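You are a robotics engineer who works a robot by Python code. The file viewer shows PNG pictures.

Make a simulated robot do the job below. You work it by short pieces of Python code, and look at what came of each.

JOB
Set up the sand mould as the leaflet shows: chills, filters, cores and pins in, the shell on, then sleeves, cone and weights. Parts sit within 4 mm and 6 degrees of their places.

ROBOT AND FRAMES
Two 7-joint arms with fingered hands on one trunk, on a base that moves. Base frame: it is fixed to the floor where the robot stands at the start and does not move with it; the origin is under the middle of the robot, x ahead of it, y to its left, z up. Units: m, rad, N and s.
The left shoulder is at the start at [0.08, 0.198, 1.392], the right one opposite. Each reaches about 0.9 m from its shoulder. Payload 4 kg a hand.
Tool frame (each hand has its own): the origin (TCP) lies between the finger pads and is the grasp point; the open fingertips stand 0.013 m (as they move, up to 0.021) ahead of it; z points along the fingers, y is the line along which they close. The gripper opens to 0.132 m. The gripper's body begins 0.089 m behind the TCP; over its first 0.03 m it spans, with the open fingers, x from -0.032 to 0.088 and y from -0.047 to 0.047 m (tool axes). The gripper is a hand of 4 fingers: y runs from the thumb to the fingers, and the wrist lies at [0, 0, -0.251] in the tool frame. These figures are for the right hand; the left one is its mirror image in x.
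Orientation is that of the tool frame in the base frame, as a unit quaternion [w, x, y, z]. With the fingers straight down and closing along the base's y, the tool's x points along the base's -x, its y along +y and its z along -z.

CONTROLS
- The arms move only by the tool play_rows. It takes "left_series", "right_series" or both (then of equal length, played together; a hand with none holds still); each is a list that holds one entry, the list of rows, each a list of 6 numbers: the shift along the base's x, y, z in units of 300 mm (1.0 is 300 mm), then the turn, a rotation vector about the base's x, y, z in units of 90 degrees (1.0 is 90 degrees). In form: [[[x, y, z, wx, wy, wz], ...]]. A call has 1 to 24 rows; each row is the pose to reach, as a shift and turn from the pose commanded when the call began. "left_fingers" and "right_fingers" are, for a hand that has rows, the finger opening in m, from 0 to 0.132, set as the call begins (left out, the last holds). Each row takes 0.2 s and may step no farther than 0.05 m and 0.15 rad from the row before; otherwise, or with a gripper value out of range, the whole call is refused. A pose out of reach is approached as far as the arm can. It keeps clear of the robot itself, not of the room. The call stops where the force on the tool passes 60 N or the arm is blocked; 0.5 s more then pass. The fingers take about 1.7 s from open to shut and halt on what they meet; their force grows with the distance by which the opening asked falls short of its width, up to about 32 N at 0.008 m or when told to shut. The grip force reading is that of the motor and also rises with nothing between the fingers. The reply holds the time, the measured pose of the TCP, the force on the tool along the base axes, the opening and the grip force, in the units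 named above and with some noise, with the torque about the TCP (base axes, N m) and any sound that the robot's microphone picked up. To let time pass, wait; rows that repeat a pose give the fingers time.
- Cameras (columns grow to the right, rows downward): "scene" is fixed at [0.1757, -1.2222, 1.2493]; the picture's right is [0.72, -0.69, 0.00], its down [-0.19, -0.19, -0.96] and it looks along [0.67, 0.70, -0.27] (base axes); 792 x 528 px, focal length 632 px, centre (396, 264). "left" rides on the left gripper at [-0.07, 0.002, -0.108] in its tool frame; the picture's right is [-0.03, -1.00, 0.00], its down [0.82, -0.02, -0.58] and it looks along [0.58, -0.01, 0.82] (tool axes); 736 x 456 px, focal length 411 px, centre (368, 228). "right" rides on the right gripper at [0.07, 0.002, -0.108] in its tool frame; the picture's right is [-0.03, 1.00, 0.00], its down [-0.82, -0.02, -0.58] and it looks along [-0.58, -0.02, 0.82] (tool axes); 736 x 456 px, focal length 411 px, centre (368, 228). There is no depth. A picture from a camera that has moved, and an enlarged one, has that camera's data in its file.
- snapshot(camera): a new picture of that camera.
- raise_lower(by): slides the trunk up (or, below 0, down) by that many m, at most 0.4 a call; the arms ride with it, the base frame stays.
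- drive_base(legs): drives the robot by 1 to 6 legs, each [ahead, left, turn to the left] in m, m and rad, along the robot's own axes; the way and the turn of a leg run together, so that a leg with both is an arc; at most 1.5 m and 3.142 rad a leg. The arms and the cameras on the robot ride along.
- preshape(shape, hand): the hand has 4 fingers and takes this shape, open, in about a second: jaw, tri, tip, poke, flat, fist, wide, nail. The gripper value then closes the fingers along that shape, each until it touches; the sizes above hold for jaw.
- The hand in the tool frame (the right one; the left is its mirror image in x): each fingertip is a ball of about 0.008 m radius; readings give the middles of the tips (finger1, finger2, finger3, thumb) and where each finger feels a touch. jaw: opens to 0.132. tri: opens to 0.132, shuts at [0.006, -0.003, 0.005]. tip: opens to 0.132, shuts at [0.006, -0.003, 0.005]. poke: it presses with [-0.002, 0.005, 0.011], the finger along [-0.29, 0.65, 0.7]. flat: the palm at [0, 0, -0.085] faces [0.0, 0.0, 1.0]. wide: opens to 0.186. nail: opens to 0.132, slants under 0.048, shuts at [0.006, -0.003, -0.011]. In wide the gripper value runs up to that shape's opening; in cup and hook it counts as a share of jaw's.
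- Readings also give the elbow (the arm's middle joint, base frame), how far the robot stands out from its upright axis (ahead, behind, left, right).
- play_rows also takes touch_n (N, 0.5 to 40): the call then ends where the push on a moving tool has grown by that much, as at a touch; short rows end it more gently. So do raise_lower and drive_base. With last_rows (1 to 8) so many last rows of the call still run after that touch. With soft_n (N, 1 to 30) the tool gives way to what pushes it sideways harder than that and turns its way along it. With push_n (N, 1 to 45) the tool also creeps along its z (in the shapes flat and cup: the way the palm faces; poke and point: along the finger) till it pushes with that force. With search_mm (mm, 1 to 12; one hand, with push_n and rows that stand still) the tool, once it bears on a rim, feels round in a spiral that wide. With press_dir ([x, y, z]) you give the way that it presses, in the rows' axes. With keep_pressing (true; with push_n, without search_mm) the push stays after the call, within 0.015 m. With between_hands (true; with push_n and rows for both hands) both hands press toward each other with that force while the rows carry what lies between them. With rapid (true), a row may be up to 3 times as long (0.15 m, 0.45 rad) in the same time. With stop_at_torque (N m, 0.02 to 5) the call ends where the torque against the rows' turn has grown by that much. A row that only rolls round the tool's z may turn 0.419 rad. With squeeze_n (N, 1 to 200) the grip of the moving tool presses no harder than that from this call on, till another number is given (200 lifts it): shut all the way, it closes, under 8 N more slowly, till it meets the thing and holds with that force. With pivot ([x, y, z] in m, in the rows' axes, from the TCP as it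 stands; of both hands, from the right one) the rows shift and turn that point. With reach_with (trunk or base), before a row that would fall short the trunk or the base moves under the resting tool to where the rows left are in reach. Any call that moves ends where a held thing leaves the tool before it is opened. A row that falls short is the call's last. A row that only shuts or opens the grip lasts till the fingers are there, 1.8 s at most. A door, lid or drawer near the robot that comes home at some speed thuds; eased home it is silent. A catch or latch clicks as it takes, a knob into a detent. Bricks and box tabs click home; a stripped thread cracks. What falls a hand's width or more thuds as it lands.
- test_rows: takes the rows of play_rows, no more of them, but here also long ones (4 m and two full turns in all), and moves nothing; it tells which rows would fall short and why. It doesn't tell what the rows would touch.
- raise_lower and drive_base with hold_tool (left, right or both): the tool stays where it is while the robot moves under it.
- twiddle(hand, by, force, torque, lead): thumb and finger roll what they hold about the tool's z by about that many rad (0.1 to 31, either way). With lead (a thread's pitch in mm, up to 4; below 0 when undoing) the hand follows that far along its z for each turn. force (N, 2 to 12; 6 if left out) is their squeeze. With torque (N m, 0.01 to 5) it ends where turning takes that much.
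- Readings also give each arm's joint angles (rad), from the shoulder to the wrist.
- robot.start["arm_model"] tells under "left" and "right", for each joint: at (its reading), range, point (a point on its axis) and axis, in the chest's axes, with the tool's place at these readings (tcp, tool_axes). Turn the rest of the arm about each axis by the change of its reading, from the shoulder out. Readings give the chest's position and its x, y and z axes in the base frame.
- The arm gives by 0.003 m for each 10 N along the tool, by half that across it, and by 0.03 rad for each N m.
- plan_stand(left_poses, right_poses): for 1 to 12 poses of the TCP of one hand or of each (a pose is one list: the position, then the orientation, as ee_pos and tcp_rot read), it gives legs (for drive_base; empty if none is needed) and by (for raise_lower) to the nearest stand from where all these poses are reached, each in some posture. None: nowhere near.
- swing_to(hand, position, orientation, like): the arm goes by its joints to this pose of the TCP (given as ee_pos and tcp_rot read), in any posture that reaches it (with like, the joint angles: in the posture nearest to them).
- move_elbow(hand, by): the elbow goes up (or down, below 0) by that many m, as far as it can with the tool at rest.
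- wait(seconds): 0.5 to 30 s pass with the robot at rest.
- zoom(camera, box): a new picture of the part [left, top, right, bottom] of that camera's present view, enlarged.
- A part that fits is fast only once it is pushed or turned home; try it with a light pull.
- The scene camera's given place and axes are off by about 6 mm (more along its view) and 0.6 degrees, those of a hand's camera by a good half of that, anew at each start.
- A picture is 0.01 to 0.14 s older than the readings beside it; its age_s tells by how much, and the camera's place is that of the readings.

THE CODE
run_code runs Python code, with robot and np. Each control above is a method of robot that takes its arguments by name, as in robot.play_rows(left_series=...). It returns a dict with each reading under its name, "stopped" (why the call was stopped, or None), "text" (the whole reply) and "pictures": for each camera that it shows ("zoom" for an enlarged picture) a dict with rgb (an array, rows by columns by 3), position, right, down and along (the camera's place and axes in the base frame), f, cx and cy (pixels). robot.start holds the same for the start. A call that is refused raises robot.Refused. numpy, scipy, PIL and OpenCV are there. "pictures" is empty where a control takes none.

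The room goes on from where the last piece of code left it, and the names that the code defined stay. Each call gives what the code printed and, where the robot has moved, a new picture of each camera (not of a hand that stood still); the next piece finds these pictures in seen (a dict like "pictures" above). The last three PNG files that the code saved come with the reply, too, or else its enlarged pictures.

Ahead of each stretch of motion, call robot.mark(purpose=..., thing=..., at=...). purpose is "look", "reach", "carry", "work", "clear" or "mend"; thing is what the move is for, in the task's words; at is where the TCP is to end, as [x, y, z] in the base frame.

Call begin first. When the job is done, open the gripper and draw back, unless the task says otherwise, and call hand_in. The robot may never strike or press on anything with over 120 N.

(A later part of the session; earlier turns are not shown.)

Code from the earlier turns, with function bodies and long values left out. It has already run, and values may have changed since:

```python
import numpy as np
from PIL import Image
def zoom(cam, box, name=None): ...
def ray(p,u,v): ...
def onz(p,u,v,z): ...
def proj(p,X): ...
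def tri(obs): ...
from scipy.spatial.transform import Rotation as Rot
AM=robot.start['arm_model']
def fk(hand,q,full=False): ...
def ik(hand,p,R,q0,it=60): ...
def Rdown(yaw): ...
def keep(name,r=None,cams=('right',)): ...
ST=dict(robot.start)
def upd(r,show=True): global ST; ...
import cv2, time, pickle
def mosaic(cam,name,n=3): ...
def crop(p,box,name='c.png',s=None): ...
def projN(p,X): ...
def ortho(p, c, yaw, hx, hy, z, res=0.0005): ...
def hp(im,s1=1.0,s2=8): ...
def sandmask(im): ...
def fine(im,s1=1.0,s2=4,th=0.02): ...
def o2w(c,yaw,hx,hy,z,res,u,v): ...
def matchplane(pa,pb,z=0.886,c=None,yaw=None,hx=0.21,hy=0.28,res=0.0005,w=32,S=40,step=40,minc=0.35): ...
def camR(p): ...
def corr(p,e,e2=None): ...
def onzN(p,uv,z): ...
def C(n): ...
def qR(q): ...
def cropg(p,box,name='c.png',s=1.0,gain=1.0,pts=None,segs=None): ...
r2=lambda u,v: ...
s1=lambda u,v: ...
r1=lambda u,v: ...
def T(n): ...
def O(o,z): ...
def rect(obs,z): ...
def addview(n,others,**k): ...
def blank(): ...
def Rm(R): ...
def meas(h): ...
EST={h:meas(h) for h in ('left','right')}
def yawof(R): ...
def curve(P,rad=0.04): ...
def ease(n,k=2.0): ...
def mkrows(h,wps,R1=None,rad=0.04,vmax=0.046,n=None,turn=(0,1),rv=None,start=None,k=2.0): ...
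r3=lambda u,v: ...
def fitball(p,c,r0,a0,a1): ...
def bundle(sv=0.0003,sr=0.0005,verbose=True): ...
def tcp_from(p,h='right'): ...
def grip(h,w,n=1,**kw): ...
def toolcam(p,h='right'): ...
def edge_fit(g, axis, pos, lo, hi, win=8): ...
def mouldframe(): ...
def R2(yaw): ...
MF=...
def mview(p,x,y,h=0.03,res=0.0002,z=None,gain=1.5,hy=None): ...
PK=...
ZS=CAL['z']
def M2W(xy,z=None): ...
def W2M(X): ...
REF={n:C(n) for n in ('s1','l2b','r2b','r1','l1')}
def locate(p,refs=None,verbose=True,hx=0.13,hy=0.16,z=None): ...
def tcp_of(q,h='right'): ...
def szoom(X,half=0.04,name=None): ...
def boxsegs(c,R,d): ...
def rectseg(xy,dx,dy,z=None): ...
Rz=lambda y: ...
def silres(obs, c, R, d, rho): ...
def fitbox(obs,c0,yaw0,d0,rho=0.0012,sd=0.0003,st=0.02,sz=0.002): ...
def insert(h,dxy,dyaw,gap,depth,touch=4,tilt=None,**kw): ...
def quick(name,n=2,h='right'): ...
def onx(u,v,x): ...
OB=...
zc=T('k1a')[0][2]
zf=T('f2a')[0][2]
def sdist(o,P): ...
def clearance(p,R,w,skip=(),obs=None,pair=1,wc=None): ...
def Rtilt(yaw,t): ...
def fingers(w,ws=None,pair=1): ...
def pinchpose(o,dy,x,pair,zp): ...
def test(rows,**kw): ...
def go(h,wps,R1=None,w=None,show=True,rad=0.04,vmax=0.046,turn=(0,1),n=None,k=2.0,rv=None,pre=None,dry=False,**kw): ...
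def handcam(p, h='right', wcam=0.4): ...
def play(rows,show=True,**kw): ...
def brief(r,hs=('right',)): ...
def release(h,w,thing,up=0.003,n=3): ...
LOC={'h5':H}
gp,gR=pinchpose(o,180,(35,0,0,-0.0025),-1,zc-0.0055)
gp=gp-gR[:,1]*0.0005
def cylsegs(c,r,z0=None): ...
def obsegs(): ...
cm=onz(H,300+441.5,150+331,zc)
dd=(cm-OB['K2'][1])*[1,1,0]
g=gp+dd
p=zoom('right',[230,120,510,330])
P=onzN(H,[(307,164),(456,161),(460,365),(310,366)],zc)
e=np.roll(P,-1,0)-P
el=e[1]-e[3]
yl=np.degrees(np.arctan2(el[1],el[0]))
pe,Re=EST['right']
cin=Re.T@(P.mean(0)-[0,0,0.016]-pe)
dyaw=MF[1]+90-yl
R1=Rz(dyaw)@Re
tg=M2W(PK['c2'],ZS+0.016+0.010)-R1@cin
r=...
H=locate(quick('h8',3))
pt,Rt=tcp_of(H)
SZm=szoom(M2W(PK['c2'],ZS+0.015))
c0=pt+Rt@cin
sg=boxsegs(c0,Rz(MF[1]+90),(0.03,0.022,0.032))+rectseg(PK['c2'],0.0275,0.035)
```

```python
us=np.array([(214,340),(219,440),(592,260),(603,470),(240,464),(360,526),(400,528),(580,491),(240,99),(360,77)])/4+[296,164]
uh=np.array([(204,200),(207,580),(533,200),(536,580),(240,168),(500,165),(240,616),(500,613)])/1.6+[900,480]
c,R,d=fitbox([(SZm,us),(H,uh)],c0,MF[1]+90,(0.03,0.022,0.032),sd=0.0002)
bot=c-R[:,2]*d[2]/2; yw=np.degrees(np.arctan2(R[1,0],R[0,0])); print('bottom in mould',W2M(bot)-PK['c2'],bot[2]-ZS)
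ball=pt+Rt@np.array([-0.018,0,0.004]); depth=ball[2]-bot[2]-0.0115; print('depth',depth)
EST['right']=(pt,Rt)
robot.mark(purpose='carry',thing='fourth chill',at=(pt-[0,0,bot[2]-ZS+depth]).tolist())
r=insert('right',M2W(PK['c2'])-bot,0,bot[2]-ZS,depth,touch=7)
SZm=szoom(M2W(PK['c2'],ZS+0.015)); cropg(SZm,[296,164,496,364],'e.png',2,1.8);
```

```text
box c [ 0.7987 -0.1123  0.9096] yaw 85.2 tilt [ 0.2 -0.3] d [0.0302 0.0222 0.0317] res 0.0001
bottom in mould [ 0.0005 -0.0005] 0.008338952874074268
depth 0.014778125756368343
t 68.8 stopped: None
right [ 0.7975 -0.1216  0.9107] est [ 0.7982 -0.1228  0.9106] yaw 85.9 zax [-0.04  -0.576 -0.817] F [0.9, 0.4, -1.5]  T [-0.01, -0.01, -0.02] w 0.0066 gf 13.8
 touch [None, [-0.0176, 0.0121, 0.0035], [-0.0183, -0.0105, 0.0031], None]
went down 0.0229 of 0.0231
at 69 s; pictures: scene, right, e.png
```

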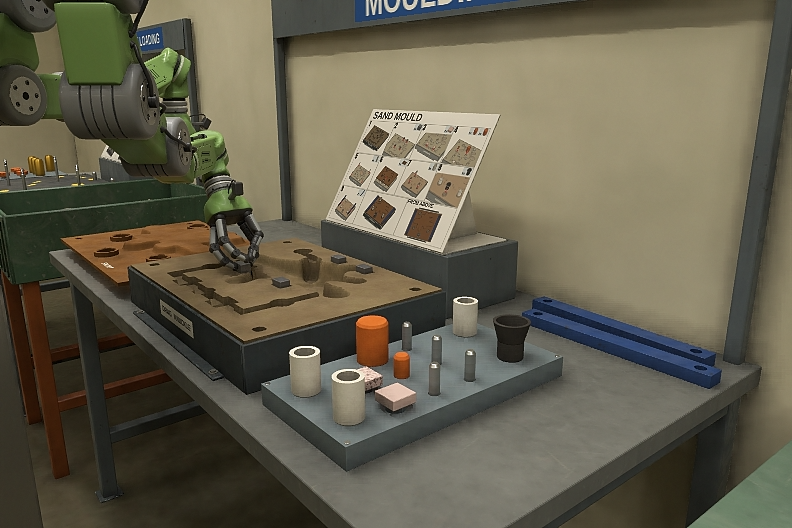

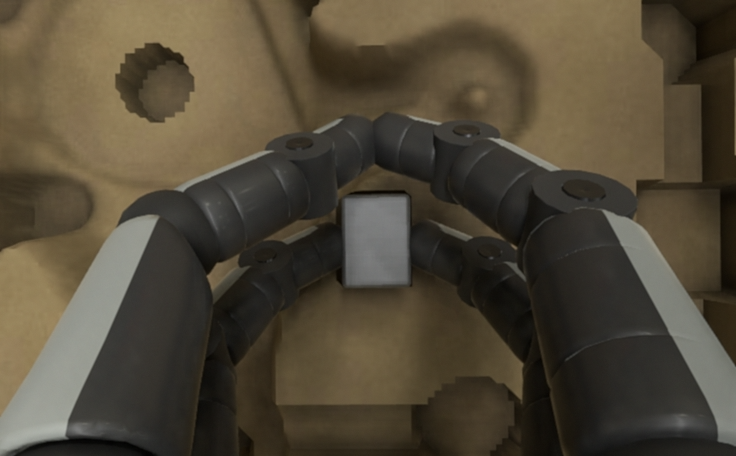

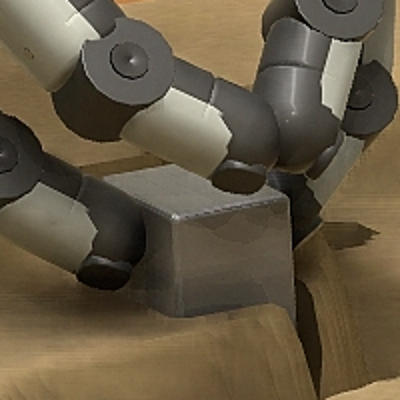

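```python
release('right',0.047,'fourth chill',up=0.003,n=3)
del OB['K2']
def rowsto(h,poses):
    p0,R0_=EST[h]; return np.array([np.r_[(np.array(p)-p0)/0.3,Rot.from_matrix(R@R0_.T).as_rotvec()/(np.pi/2)] for p,R in poses])
def testposes(h,poses):
    r=robot.test_rows(**{h+'_series':[np.round(rowsto(h,poses),5).tolist()]}); print('\n'.join(l for l in r['text'].split('\n') if 'fingertips' not in l))
def pinch(c,yaw,tilt,pair):
    R=Rdown(yaw)@Rot.from_euler('y',-tilt*pair,degrees=True).as_matrix(); return np.array(c)-R@np.array([0.018*pair,0,0.0045]),R
for k in ('F1','F2'):
    for t in (15,25,35):
        for pair in (-1,1):
            p,R=pinch(np.r_[OB[k][1][:2],zf-0.005],-4,t,pair); print(k,t,pair,clearance(p,R,0.048,(k,),pair=pair,wc=0.04))
up=lambda pr,z: (np.r_[pr[0][:2],z],pr[1])
a=pinch(np.r_[OB['F1'][1][:2],zf-0.005],-4.5,25,-1); b=pinch(M2W(PK['f1'],ZS),-4.7,25,-1); b2=pinch(M2W(PK['f2'],ZS),-4.7,25,-1)
testposes('right',[up(EST['right'],0.96),up(a,0.96),a,up(a,0.95),up(b,0.95),b,up(b2,0.95),b2])
SZm=szoom(M2W(PK['c2'],ZS+0.015)); cc=M2W(PK['c2'],ZS-0.004)
cropg(SZm,[296,164,496,364],'e.png',2,1.8,segs=boxsegs(cc,Rz(MF[1]+90),(0.03,0.022,0.032)));
```

```text
F1 15 -1 (np.float64(0.0036), 'F2')
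F1 15 1 (np.float64(0.0037), 'F2')
F1 25 -1 (np.float64(0.0032), 'F2')
F1 25 1 (np.float64(0.0033), 'F2')
F1 35 -1 (np.float64(0.0021), 'F2')
F1 35 1 (np.float64(-0.0008), 'sl2')
F2 15 -1 (np.float64(0.0021), 'sl2')
F2 15 1 (np.float64(0.0036), 'F1')
F2 25 -1 (np.float64(0.003), 'F1')
F2 25 1 (np.float64(0.0033), 'F1')
F2 35 -1 (np.float64(0.002), 'F1')
F2 35 1 (np.float64(0.0023), 'F1')
right hand would fall short: row 2, 3, 4, 5 (row 2: the arm would meet the robot's body; short by 0.175 m and 0.559 rad; another posture of the arm reaches the last pose; with reach_with the robot looks for a place from which the rows are in reach)
at 71 s; pictures: scene, right, e.png
```

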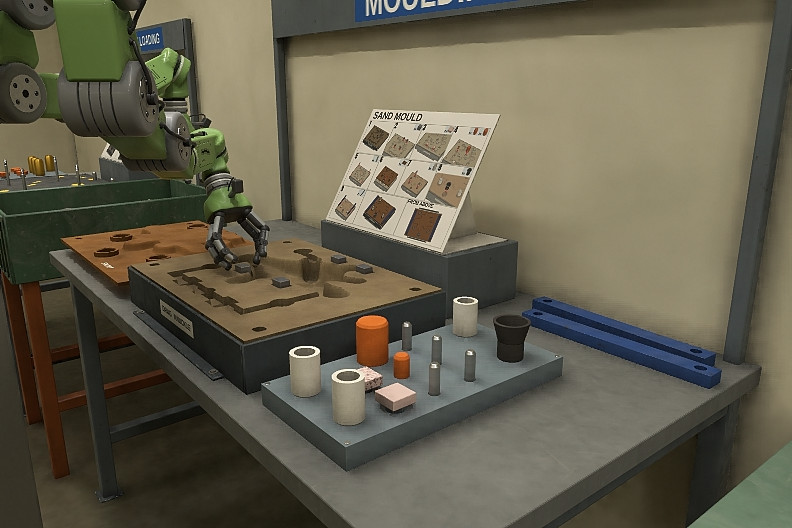

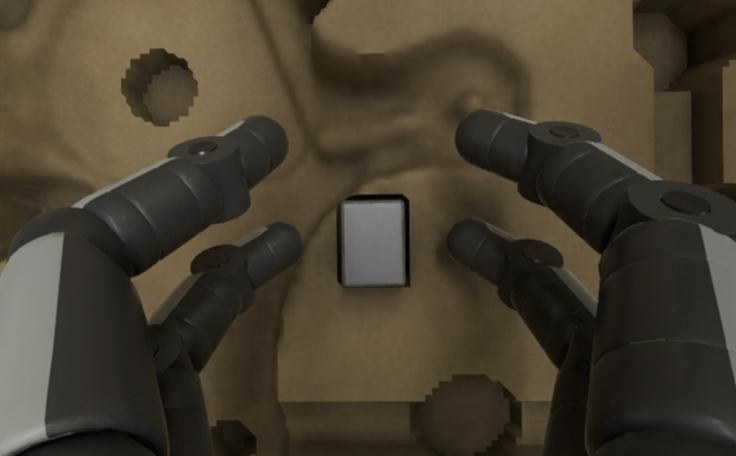

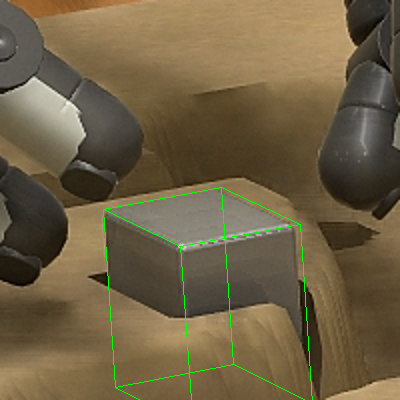

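```python
H=locate(quick('h9',3)); LOC['h9']=H; LOC['l2b']=REF['l2b']
def stackviews(xy,z,names,h=0.025,res=0.000125):
    return np.hstack([mview(LOC[n] if n in LOC else REF[n],*xy,h=h,res=res,z=z,gain=1.7) for n in names])
def planesweep(xy,a,b,zs,h=0.03,res=0.00025):
    out=[]
    for z in zs:
        A=hp(mview(a,*xy,h=h,res=res,z=z,gain=1),2,6); B=hp(mview(b,*xy,h=h,res=res,z=z,gain=1),2,6)
        A=np.clip(A,-0.01,0.01); B=np.clip(B,-0.01,0.01); out.append((A*B).sum()/np.sqrt((A*A).sum()*(B*B).sum()))
    return np.array(out)
bp=W2M(onz(H,159*3,88*3,ZS-0.035)); print(bp)
zs=ZS-np.arange(0.015,0.06,0.0005)
for a,b in (('h9','h5'),('h9','l2b'),('h5','l2b')):
    s=planesweep(bp,LOC[a],LOC[b],zs); print(a,b,(ZS-zs[np.argmax(s)]).round(4),s.max().round(2))
zb=zs[np.argmax(planesweep(bp,LOC['h9'],LOC['h5'],zs))]
Image.fromarray(stackviews(bp,zb,['h9','h5','l2b'])).save('c.png')
```

```text
locate n 3 corr [-0.9 -0.5  0.7 -0.3  0.5  0. ] rms 3e-05
[0.0649 0.0073]
h9 h5 0.055 0.46
h9 l2b 0.0545 0.5
h5 l2b 0.055 0.54
at 71 s; pictures: c.png
```

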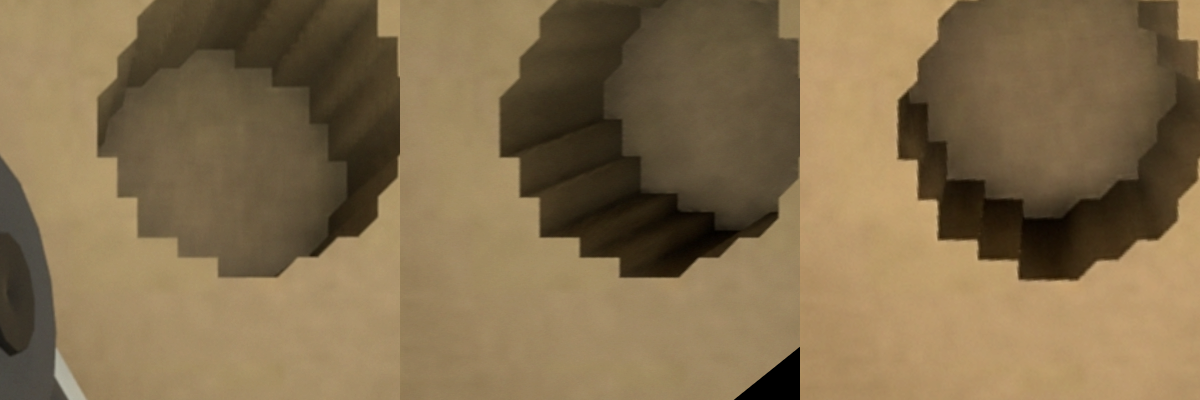

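```python
PK['big']=(0.075,0.0); ZB=ZS-0.055
sp=W2M(onz(LOC['l2b'],300+190/0.8,356/0.8,ZS-0.028)); print(sp)
zs=ZS-np.arange(0.015,0.05,0.0005)
for a,b in (('h8','l2b'),('h9','l2b')):
    s=planesweep(sp,LOC[a],LOC[b],zs,h=0.018); print(a,b,(ZS-zs[np.argmax(s)]).round(4),s.max().round(2))
zsm=zs[np.argmax(planesweep(sp,LOC['h8'],LOC['l2b'],zs,h=0.018))]
Image.fromarray(np.vstack([stackviews(PK['big'],ZB,['h9','h5','l2b']),stackviews(sp,zsm,['h8','s1','l2b'])])).save('c.png')
# depth of the big print's floor
zs2=ZB-np.arange(0.005,0.03,0.0005)
for a,b in (('h9','l2b'),('h8','l2b')):
    s=planesweep(PK['big'],LOC[a],LOC[b],zs2,h=0.017); print('floor',(ZB-zs2[np.argmax(s)]).round(4),s.max().round(2))
```

```text
[0.0244 0.1695]
h8 l2b 0.023 0.3
h9 l2b 0.023 0.18
floor 0.005 0.2
floor 0.005 0.19
at 71 s; pictures: c.png
```

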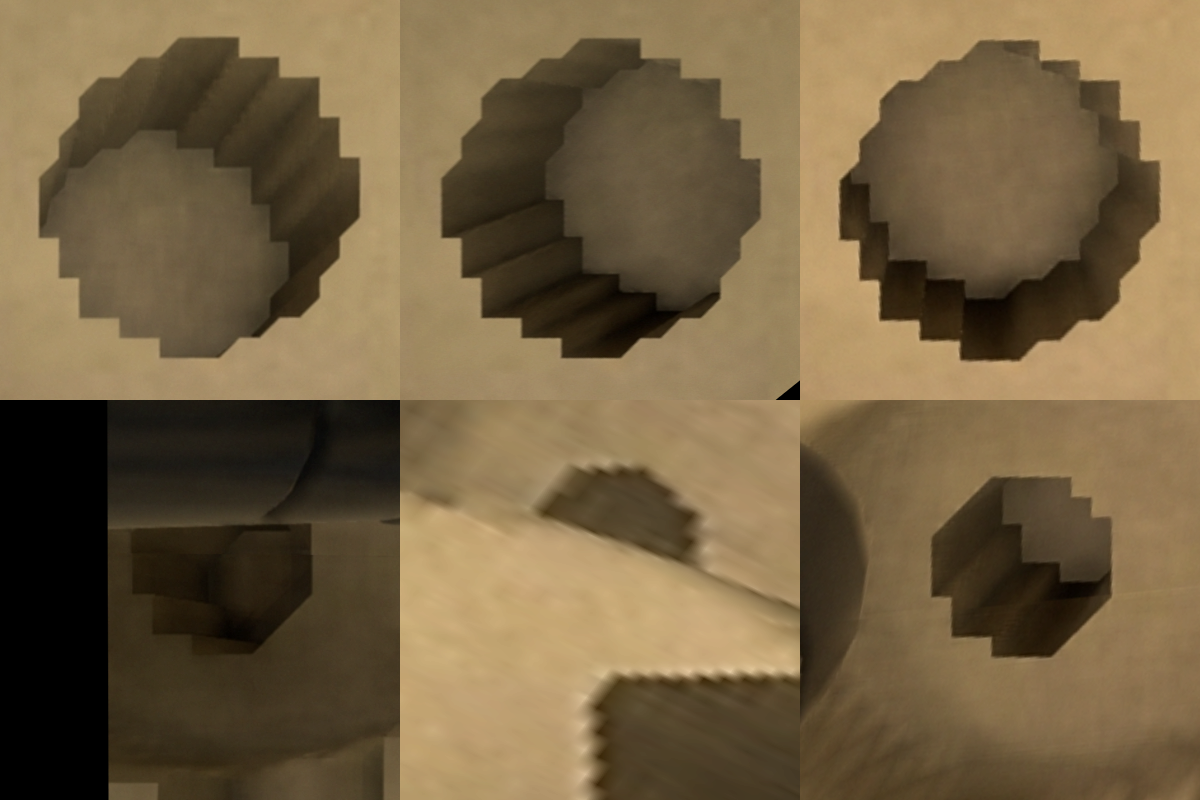

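```python
PK['big']=(0.0752,0.0); PK['small']=(0.0287,0.1665); ZSM=ZS-0.023
def ikj(hand,p,R,base,zc_=1.392,j2min=-0.5,q0=None,j6max=2.8):
    rg=[list(x) for x in AM[hand]['range']]; old=AM[hand]['range']
    rg[1][0]=j2min; rg[5]=[-j6max,j6max]; rg[6]=[-99,99]; AM[hand]['range']=rg
    try:
        Rb=Rz(np.degrees(base[2]) if len(base)>2 else 0)
        q,e=ik(hand,Rb.T@(np.array(p)-[base[0],base[1],zc_]),Rb.T@R,q0 or ([0.2,-0.3,0.9,1.2,2.2,2.3,0] if hand=='right' else [0.3,-0.3,0.9,1.2,2.2,2.3,-2.5]),80)
    finally: AM[hand]['range']=old
    return q,e
def Q(R): q=Rot.from_matrix(R).as_quat(); return [float(q[3]),float(q[0]),float(q[1]),float(q[2])]
key={}
for k in ('F1','F2'):
    key[k]=pinch(np.r_[OB[k][1][:2],zf-0.005],-4.5,25,-1); key[k+'u']=up(key[k],0.945)
for k in ('f1','f2'):
    key[k]=pinch(M2W(PK[k],ZS),-4.7,25,-1); key[k+'u']=up(key[k],0.93)
key['bc']=(OB['bcore'][1]-[0,0,0.005],Rdown(0)); key['bcu']=up(key['bc'],0.99); key['bp']=(M2W(PK['big'],0.893),Rdown(0)); key['bpu']=up(key['bp'],0.99)
key['sp']=(M2W(PK['small'],0.897),Rdown(0)); key['spu']=up(key['sp'],0.95)
for base in ((0.41,-0.134),(0.36,-0.12),(0.33,-0.12),(0.30,-0.10),(0.27,-0.10),(0.25,-0.13)):
    print(base,{k:round(e*1000) for k,(p,R) in key.items() if (e:=ikj('right',p,R,base)[1])>0.001})
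r=robot.plan_stand(right_poses=[[*map(float,key[k][0]),*Q(key[k][1])] for k in ('F1','F2','F1u','f1','f2','f1u','bc','bcu','bp','bpu','sp','spu')]); print(r['text'])
```

```text
(0.41, -0.134) {'f1': 52, 'f1u': 79, 'f2u': 1}
(0.36, -0.12) {'f1': 30, 'f1u': 46}
(0.33, -0.12) {'f1': 7, 'f1u': 23}
(0.3, -0.1) {}
(0.27, -0.1) {'F2': 11}
(0.25, -0.13) {'F2': 7, 'sp': 20}
legs: [[0.075, 0.0, 0.0]]
by: 0.0
at 71 s; pictures: scene
```

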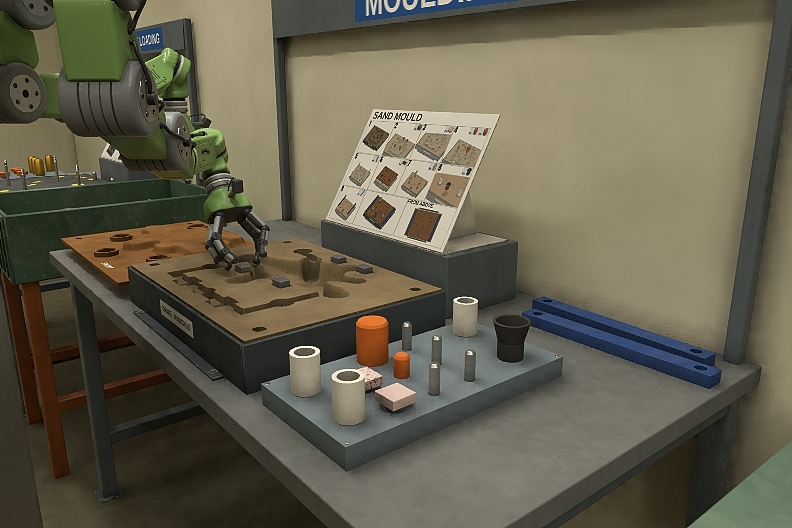

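```python
def drive(legs,hands=('left','right'),**kw):
    r=robot.drive_base(legs=legs,**kw); upd(r,False)
    for h in ('left','right'):
        pm,Rm_=meas(h)
        if h in r.get('pictures',{}): pm=0.5*(pm+tcp_from(r['pictures'][h],h)[0])
        EST[h]=(pm,Rm_)
    brief(r,hands); print(r['robot x, y, heading'],r['chest position']); return r
step=np.array([-0.108,0.03,0])
a=key['F1']; p0=EST['right'][0]; hv=np.r_[a[0][:2],0.935]-step
robot.mark(purpose='reach',thing='first filter',at=a[0].tolist())
go('right',[[p0[0],p0[1],0.965],[0.88,-0.40,0.965],[hv[0],hv[1],0.95]],a[1],rad=[0.03,0.1],turn=(0.05,0.95),w=0.048)
r=drive([[step[0],step[1],0]])
time.sleep(1.5)
H=handcam(quick('h10',2))
cropg(H,[200,100,1300,800],'c.png',1,1.3,segs=obsegs());
```

```text
t 74.6 stopped: None
right [ 0.7863 -0.6356  0.9486] est [ 0.7877 -0.6355  0.9496] yaw -4.7 zax [-0.423  0.035 -0.906] F [0.6, 0.7, -0.1]  T [0.03, -0.01, 0.01] w 0.048 gf 0.1
t 76.4 stopped: None
left [0.7498 0.3038 1.0401] est [0.7498 0.3038 1.0401] yaw -0.0 zax [ 0.  0. -1.] F [0.1, -0.5, 0.0]  T [-0.02, 0.03, -0.01] w 0.1322 gf 0.0
right [ 0.6767 -0.6006  0.9511] est [ 0.6767 -0.6006  0.9511] yaw -4.7 zax [-0.419  0.033 -0.907] F [0.3, 0.8, 0.2]  T [-0.01, -0.02, -0.02] w 0.048 gf 0.1
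[0.3026, -0.1006, -0.008] [0.2995, -0.1018, 1.3987]
at 76 s; pictures: scene, right, left, c.png
```

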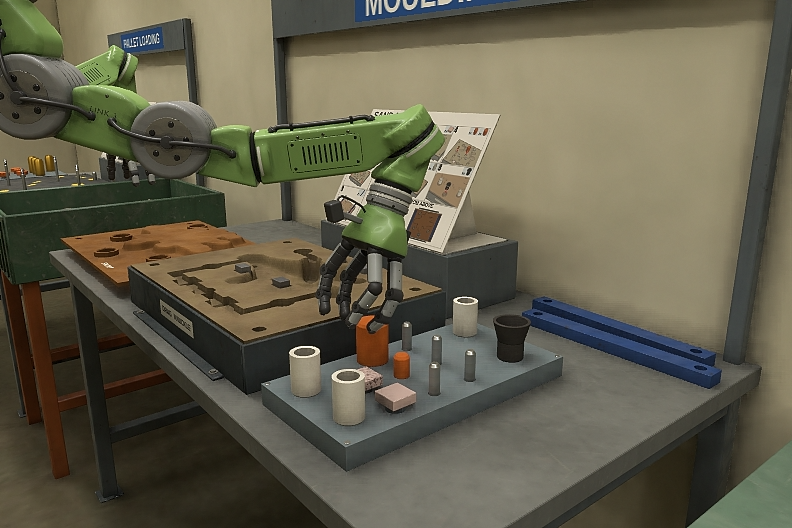

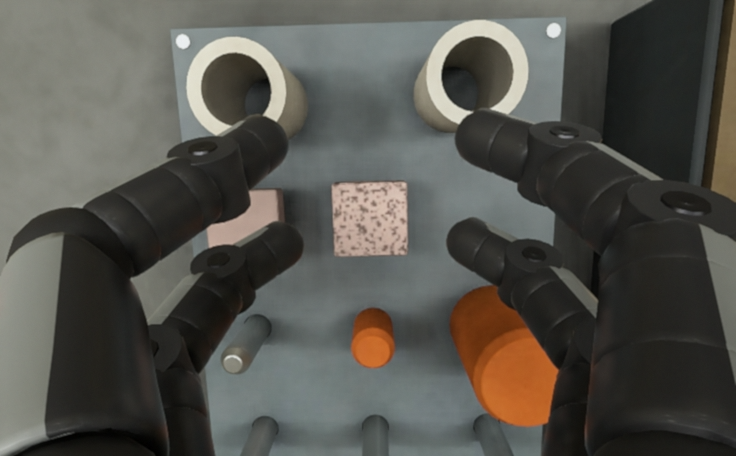

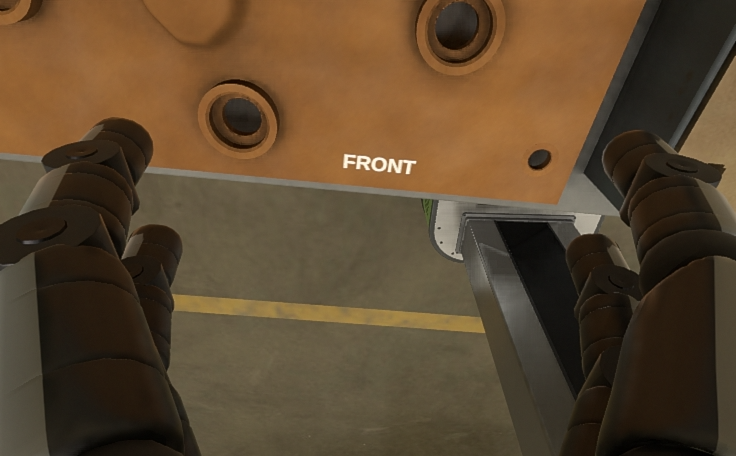

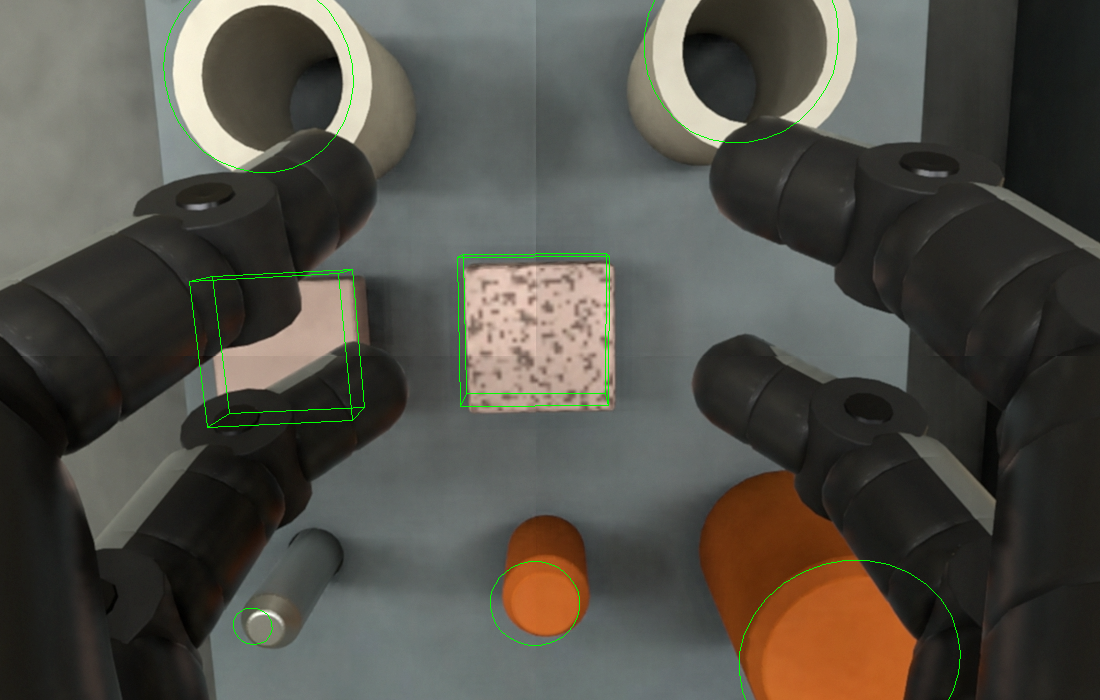

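```python
for k,v in OB.items():
    if k!='mould': OB[k]=(v[0],v[1]+[0,0.0024,0])+v[2:]
for k in ('sl1','sl2','sl3'): OB[k]=('c',OB[k][1],0.021)
P=onzN(H,np.array([(463,266),(613,264),(615,410),(466,412)])+[200,100],zf); e=np.roll(P,-1,0)-P; print(P.mean(0),np.linalg.norm(e,axis=1))
el=e[1]-e[3]; yl=np.degrees(np.arctan2(el[1],el[0])); print(yl)
EST['right']=tcp_of(H)
g,gR=pinch(np.r_[P.mean(0)[:2],zf-0.005],yl,25,-1); print(clearance(g,gR,0.048,('F1',),pair=-1,wc=0.04))
r=go('right',[g+[0,0,0.045],g],gR,vmax=0.025,rad=0.015,turn=(0,0.5))
p=zoom('right',[230,120,510,330],'c.png')
```

```text
[ 0.6965 -0.6055  0.8571] [0.0394 0.0393 0.0404 0.0395]
-4.926617479570577
(np.float64(0.0021), 'F2')
t 78.7 stopped: None
right [ 0.6845 -0.6061  0.8618] est [ 0.6829 -0.6048  0.8632] yaw -4.6 zax [-0.421  0.034 -0.907] F [0.3, 0.4, 0.8]  T [-0.03, -0.04, 0.0] w 0.0481 gf 0.1
at 79 s; pictures: scene, right, left, c.png
```

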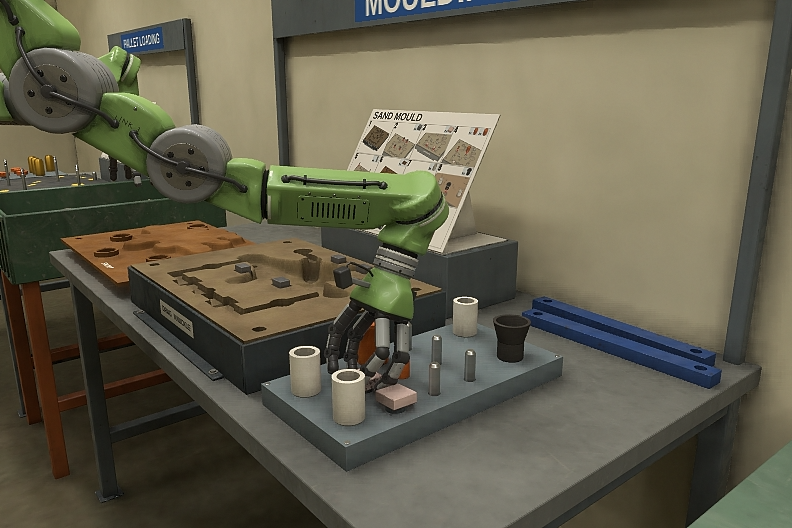

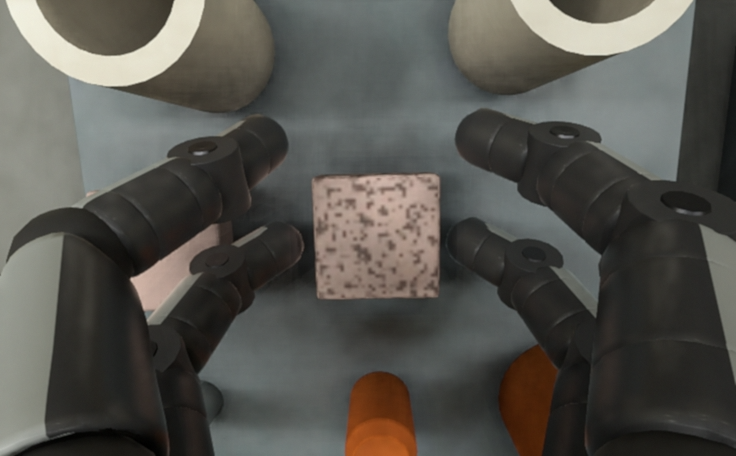

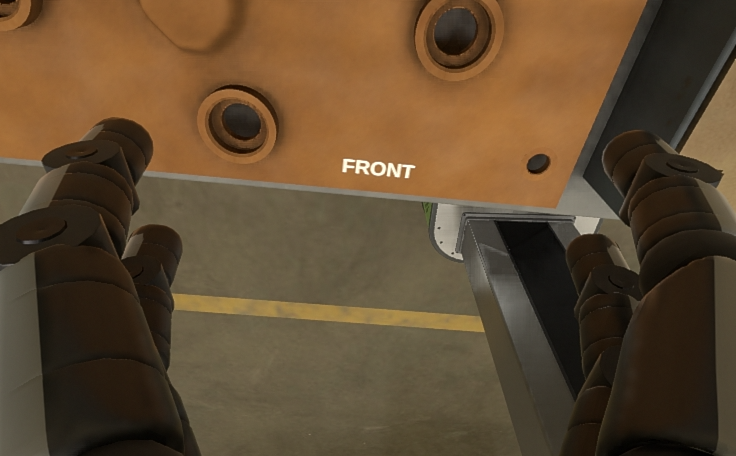

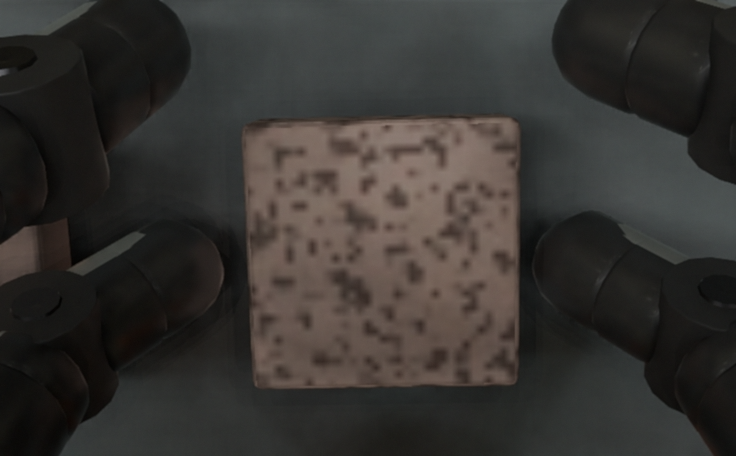

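```python
r=grip('right',0.0,n=2,squeeze_n=10)
p=zoom('right',[230,120,510,330],'c.png')
```

```text
t 84.1 stopped: None
right [ 0.6844 -0.6063  0.8616] est [ 0.6833 -0.6053  0.8627] yaw -4.7 zax [-0.423  0.035 -0.906] F [0.3, 0.3, 0.4] [0.01, 0.02, -0.01] T [0.02, 0.01, 0.01] w 0.01 gf 10.0
 touch [None, [-0.0184, 0.0199, 0.005], [-0.0182, -0.02, 0.0054], None]
[[0.0184, 0.0074, 0.0049], [-0.0178, 0.0257, 0.0052], [-0.0179, -0.026, 0.0053], [0.0181, -0.0038, 0.0038]]
at 84 s; pictures: scene, right, c.png
```

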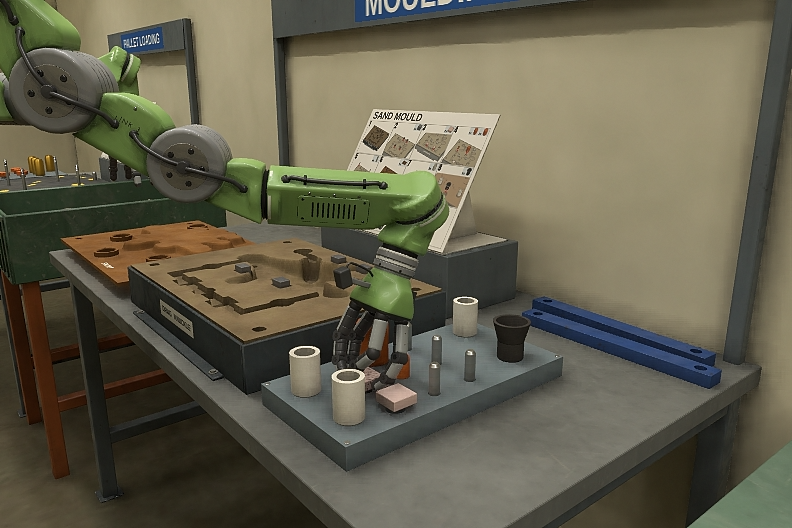

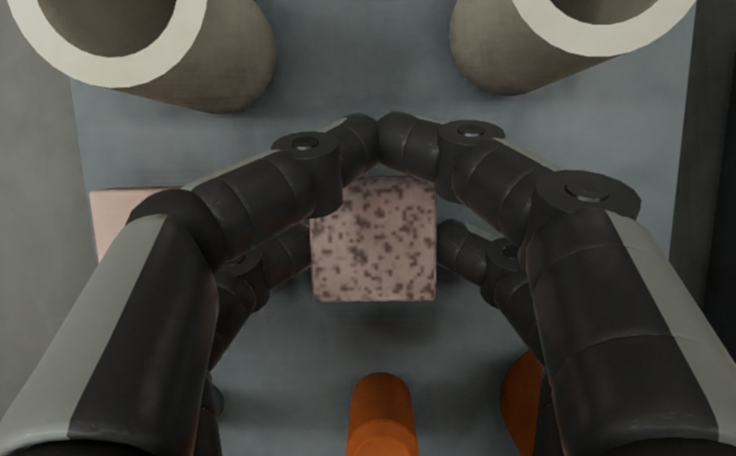

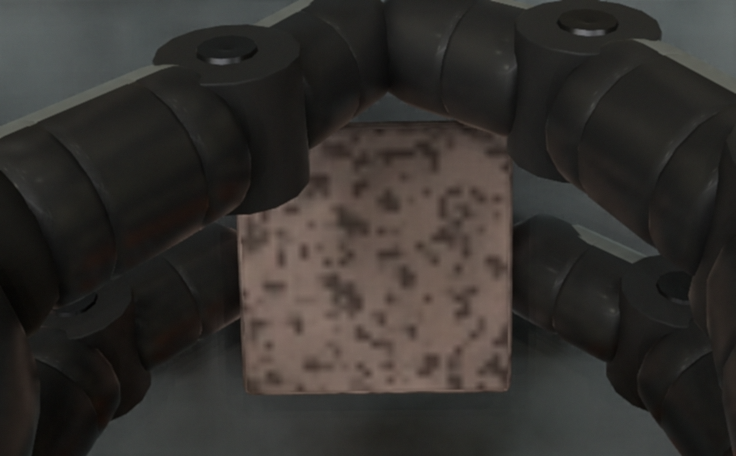

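```python
H=handcam(p,wcam=0); pe,Re=EST['right']
P=onzN(H,[(236,126),(512,121),(511,391),(246,393)],zf); e=np.roll(P,-1,0)-P; print(P.mean(0),np.linalg.norm(e,axis=1))
el=e[2]; yl=np.degrees(np.arctan2(el[1],el[0]))+90; print(yl)
FD=(0.04,0.04,0.014)
cin=Re.T@(P.mean(0)-[0,0,FD[2]/2]-pe); R1=Rz(MF[1]-yl)@Re
tg=M2W(PK['f1'],ZS+FD[2]/2+0.010)-R1@cin; print(cin,tg)
robot.mark(purpose='carry',thing='first filter',at=tg.tolist())
r=go('right',[[pe[0],pe[1],0.94],[tg[0],tg[1],0.94],tg],R1,rad=[0.025,0.03],pre=[[0,0,0.005]],k=3)
def hover(name,xy,cin,dims,yaw,pk,n=3,box=(850,400,1400,980),s=1.4,zoff=0.01,sleep=2.0):
    global H,pt,Rt,SZm,c0
    time.sleep(sleep)
    H=locate(quick(name,n)); LOC[name]=H; pt,Rt=tcp_of(H); print(pt,yawof(Rt),Rt[:,2])
    SZm=szoom(M2W(xy,ZS+zoff)); c0=pt+Rt@cin
    sg=boxsegs(c0,Rz(yaw),dims)+rectseg(xy,*pk)
    cropg(SZm,[246,164,546,364],'d.png',3,1.8,segs=sg); cropg(H,box,'c.png',s,1.5,segs=sg)
    print('guess offset',W2M(c0)-xy,c0[2]-dims[2]/2-ZS)
hover('h11',PK['f1'],cin,FD,MF[1],(0.045,0.045))
```

```text
[ 0.6955 -0.6062  0.8571] [0.0394 0.0403 0.0399 0.0401]
-5.163510515780288
[-0.0164  0.0001  0.0063] [ 0.6574 -0.2584  0.9151]
t 87.7 stopped: None
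right [ 0.6605 -0.2594  0.9149] est [ 0.6584 -0.2587  0.915 ] yaw -4.7 zax [-0.423  0.035 -0.906] F [0.1, 0.3, -0.3]  T [0.01, 0.02, 0.02] w 0.01 gf 9.6
 touch [None, [-0.0176, 0.02, 0.0048], [-0.0176, -0.0194, 0.0052], None]
locate n 46 corr [-0.6 -0.   0.6  1.3 -0.8 -1.4] rms 6e-05
[ 0.6599 -0.2599  0.9155] -4.795548488259958 [-0.4225  0.0343 -0.9057]
guess offset [ 0.0026 -0.0015] 0.010469077428275075
at 91 s; pictures: scene, right, d.png, c.png
```

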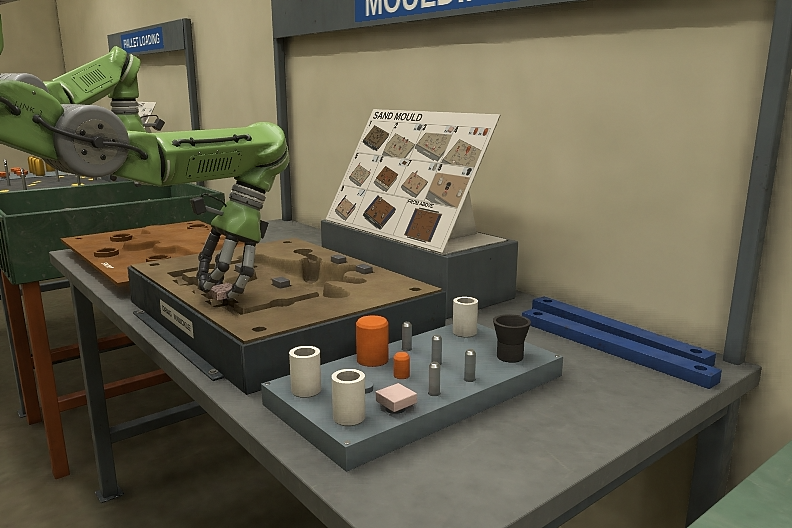

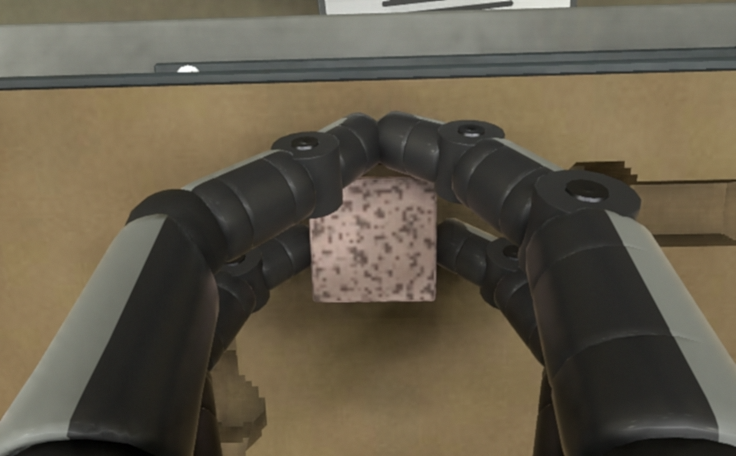

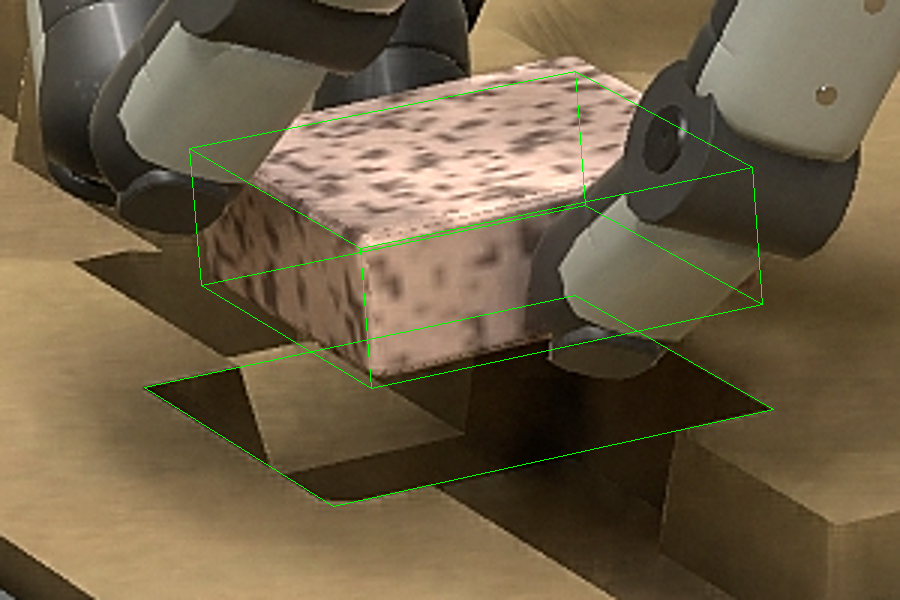

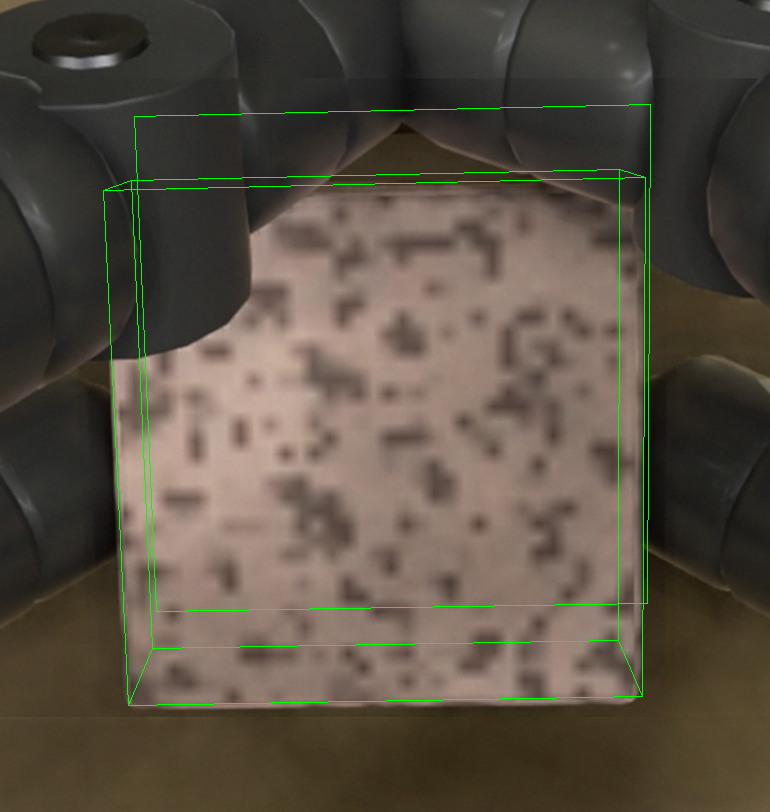

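```python
us=np.array([(320,109),(560,58),(600,69),(635,90),(220,293),(350,369),(400,376),(540,343)])/3+[246,164]
uh=np.array([(110,380),(126,690),(160,709),(610,703),(642,680),(644,300),(340,183),(520,179)])/1.4+[850,400]
c,R,d=fitbox([(SZm,us),(H,uh)],c0,MF[1],FD,sd=0.0005,st=0.06)
bot=c-R[:,2]*d[2]/2; yw=np.degrees(np.arctan2(R[1,0],R[0,0])); print('bottom in mould',W2M(bot)-PK['f1'],bot[2]-ZS)
ball=pt+Rt@np.array([-0.018,0,0.005]); print('ball over bottom',ball[2]-bot[2], W2M(ball)-W2M(c))
def place(h,c,R,target,yaw_err,gap,depth,touch=5,level=True,**kw):
    # turn about the part so that it is level and in line, bring point c over target, and go down
    p0,R0_=EST[h]
    Rl=Rot.align_vectors([[0,0,1]],[R[:,2]])[0].as_matrix() if level else np.eye(3)
    D=Rz(yaw_err)@Rl; c1=p0+D@(c-p0); rv=Rot.from_matrix(D).as_rotvec()
    return insert(h,(target-c1),0,gap+(c1[2]-c[2]),depth,touch=touch,rvec=rv,**kw)
def insert(h,dxy,dyaw,gap,depth,touch=4,rvec=None,step=0.005,stand=0.004,**kw):
    p0,R0_=EST[h]; dxy=np.r_[dxy[:2],0]
    rv=np.array([0,0,np.radians(dyaw)]) if rvec is None else rvec
    z1=max(gap-stand,0.001); zs=[z1*0.6,z1] if z1>0.003 else [z1]
    n=max(1,int(np.ceil((gap+depth-z1)/step)))
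    zs+=list(np.linspace(z1,gap+depth,n+1)[1:])
    rows=np.array([np.r_[(dxy-[0,0,z])/0.3,rv/(np.pi/2)] for z in zs])
    r=play({h:rows},touch_n=touch,**kw); print('went down',round(p0[2]-EST[h][0][2],4),'of',round(gap+depth,4),'gap',round(gap,4)); return r
EST['right']=(pt,Rt)
robot.mark(purpose='carry',thing='first filter',at=(pt-[0,0,bot[2]-ZS+0.012]).tolist())
r=place('right',bot,R,M2W(PK['f1']),MF[1]-yw,bot[2]-ZS,0.0125,touch=4)
SZm=szoom(M2W(PK['f1'],ZS+0.01)); cropg(SZm,[246,164,546,364],'e.png',2.5,1.8);
```

```text
box c [ 0.6722 -0.261   0.904 ] yaw -5.1 tilt [-1.2 -1.2] d [0.0398 0.0399 0.0158] res 0.00011
bottom in mould [ 0.0029 -0.0017] 0.01071331156764499
ball over bottom 0.007227288001295906 [ 0.0019 -0.    ]
t 93.0 stopped: stopped in row 6 (right hand): the force on the tool changed by as much as was asked; the commanded pose now lies on the row's line, as far along as the tool got
right [ 0.6571 -0.2561  0.8962] est [ 0.6571 -0.2561  0.8962] yaw -4.3 zax [-0.439  0.047 -0.897] F [1.1, -0.3, 1.9]  T [-0.03, -0.05, -0.03] w 0.01 gf 9.8
 touch [None, [-0.0189, 0.02, 0.0042], [-0.0186, -0.0222, 0.0037], None]
went down 0.0193 of 0.0229 gap 0.0104
at 93 s; pictures: scene, right, e.png
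```

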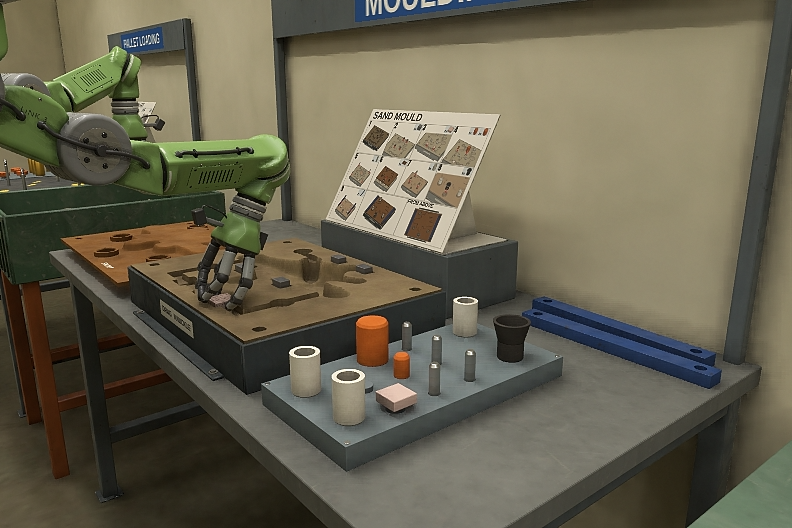

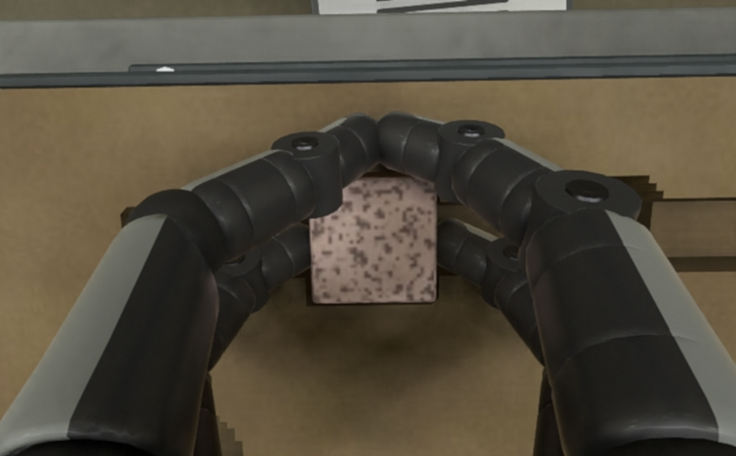

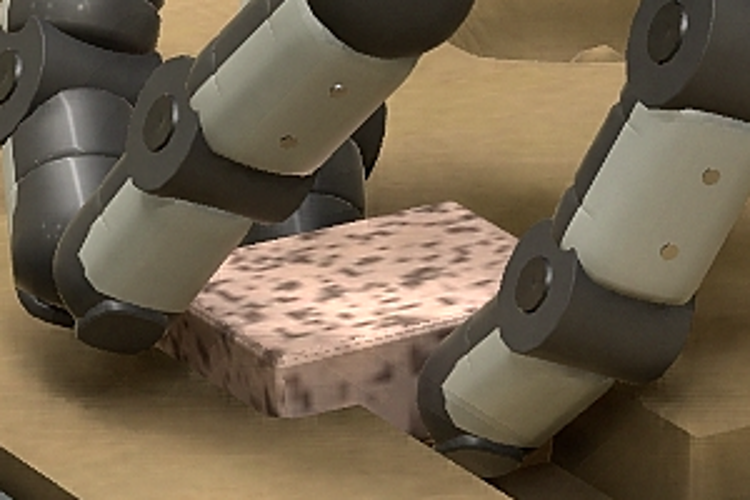

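```python
FD=(0.04,0.04,0.016)
release('right',0.048,'first filter',up=0.004,n=3)
del OB['F1']
p0=EST['right'][0]
g,gR=pinch(np.r_[OB['F2'][1][:2]+[-0.001,0.0005],zf-0.005],OB['F2'][2]-0.7,25,-1); print(clearance(g,gR,0.048,('F2',),pair=-1,wc=0.04))
robot.mark(purpose='reach',thing='second filter',at=g.tolist())
r=go('right',[[p0[0],p0[1],0.94],[g[0]+0.01,g[1],0.94],g+[0,0,0.03],g],gR,rad=[0.025,0.025,0.01],k=3)
SZm=szoom(M2W(PK['f1'],ZS+0.0)); cc=M2W(PK['f1'],ZS-0.008)
cropg(SZm,[246,164,546,364],'e.png',2.5,1.8,segs=boxsegs(cc,Rz(MF[1]),FD))
p=zoom('right',[230,120,510,330],'c.png')
```

```text
(np.float64(0.002), 'sl2')
t 97.4 stopped: None
right [ 0.677  -0.6739  0.8631] est [ 0.6772 -0.6737  0.8636] yaw -3.4 zax [-0.425  0.032 -0.905] F [-0.2, -0.5, 0.4]  T [-0.04, -0.02, 0.0] w 0.0468 gf 0.0
at 97 s; pictures: scene, right, e.png, c.png
```

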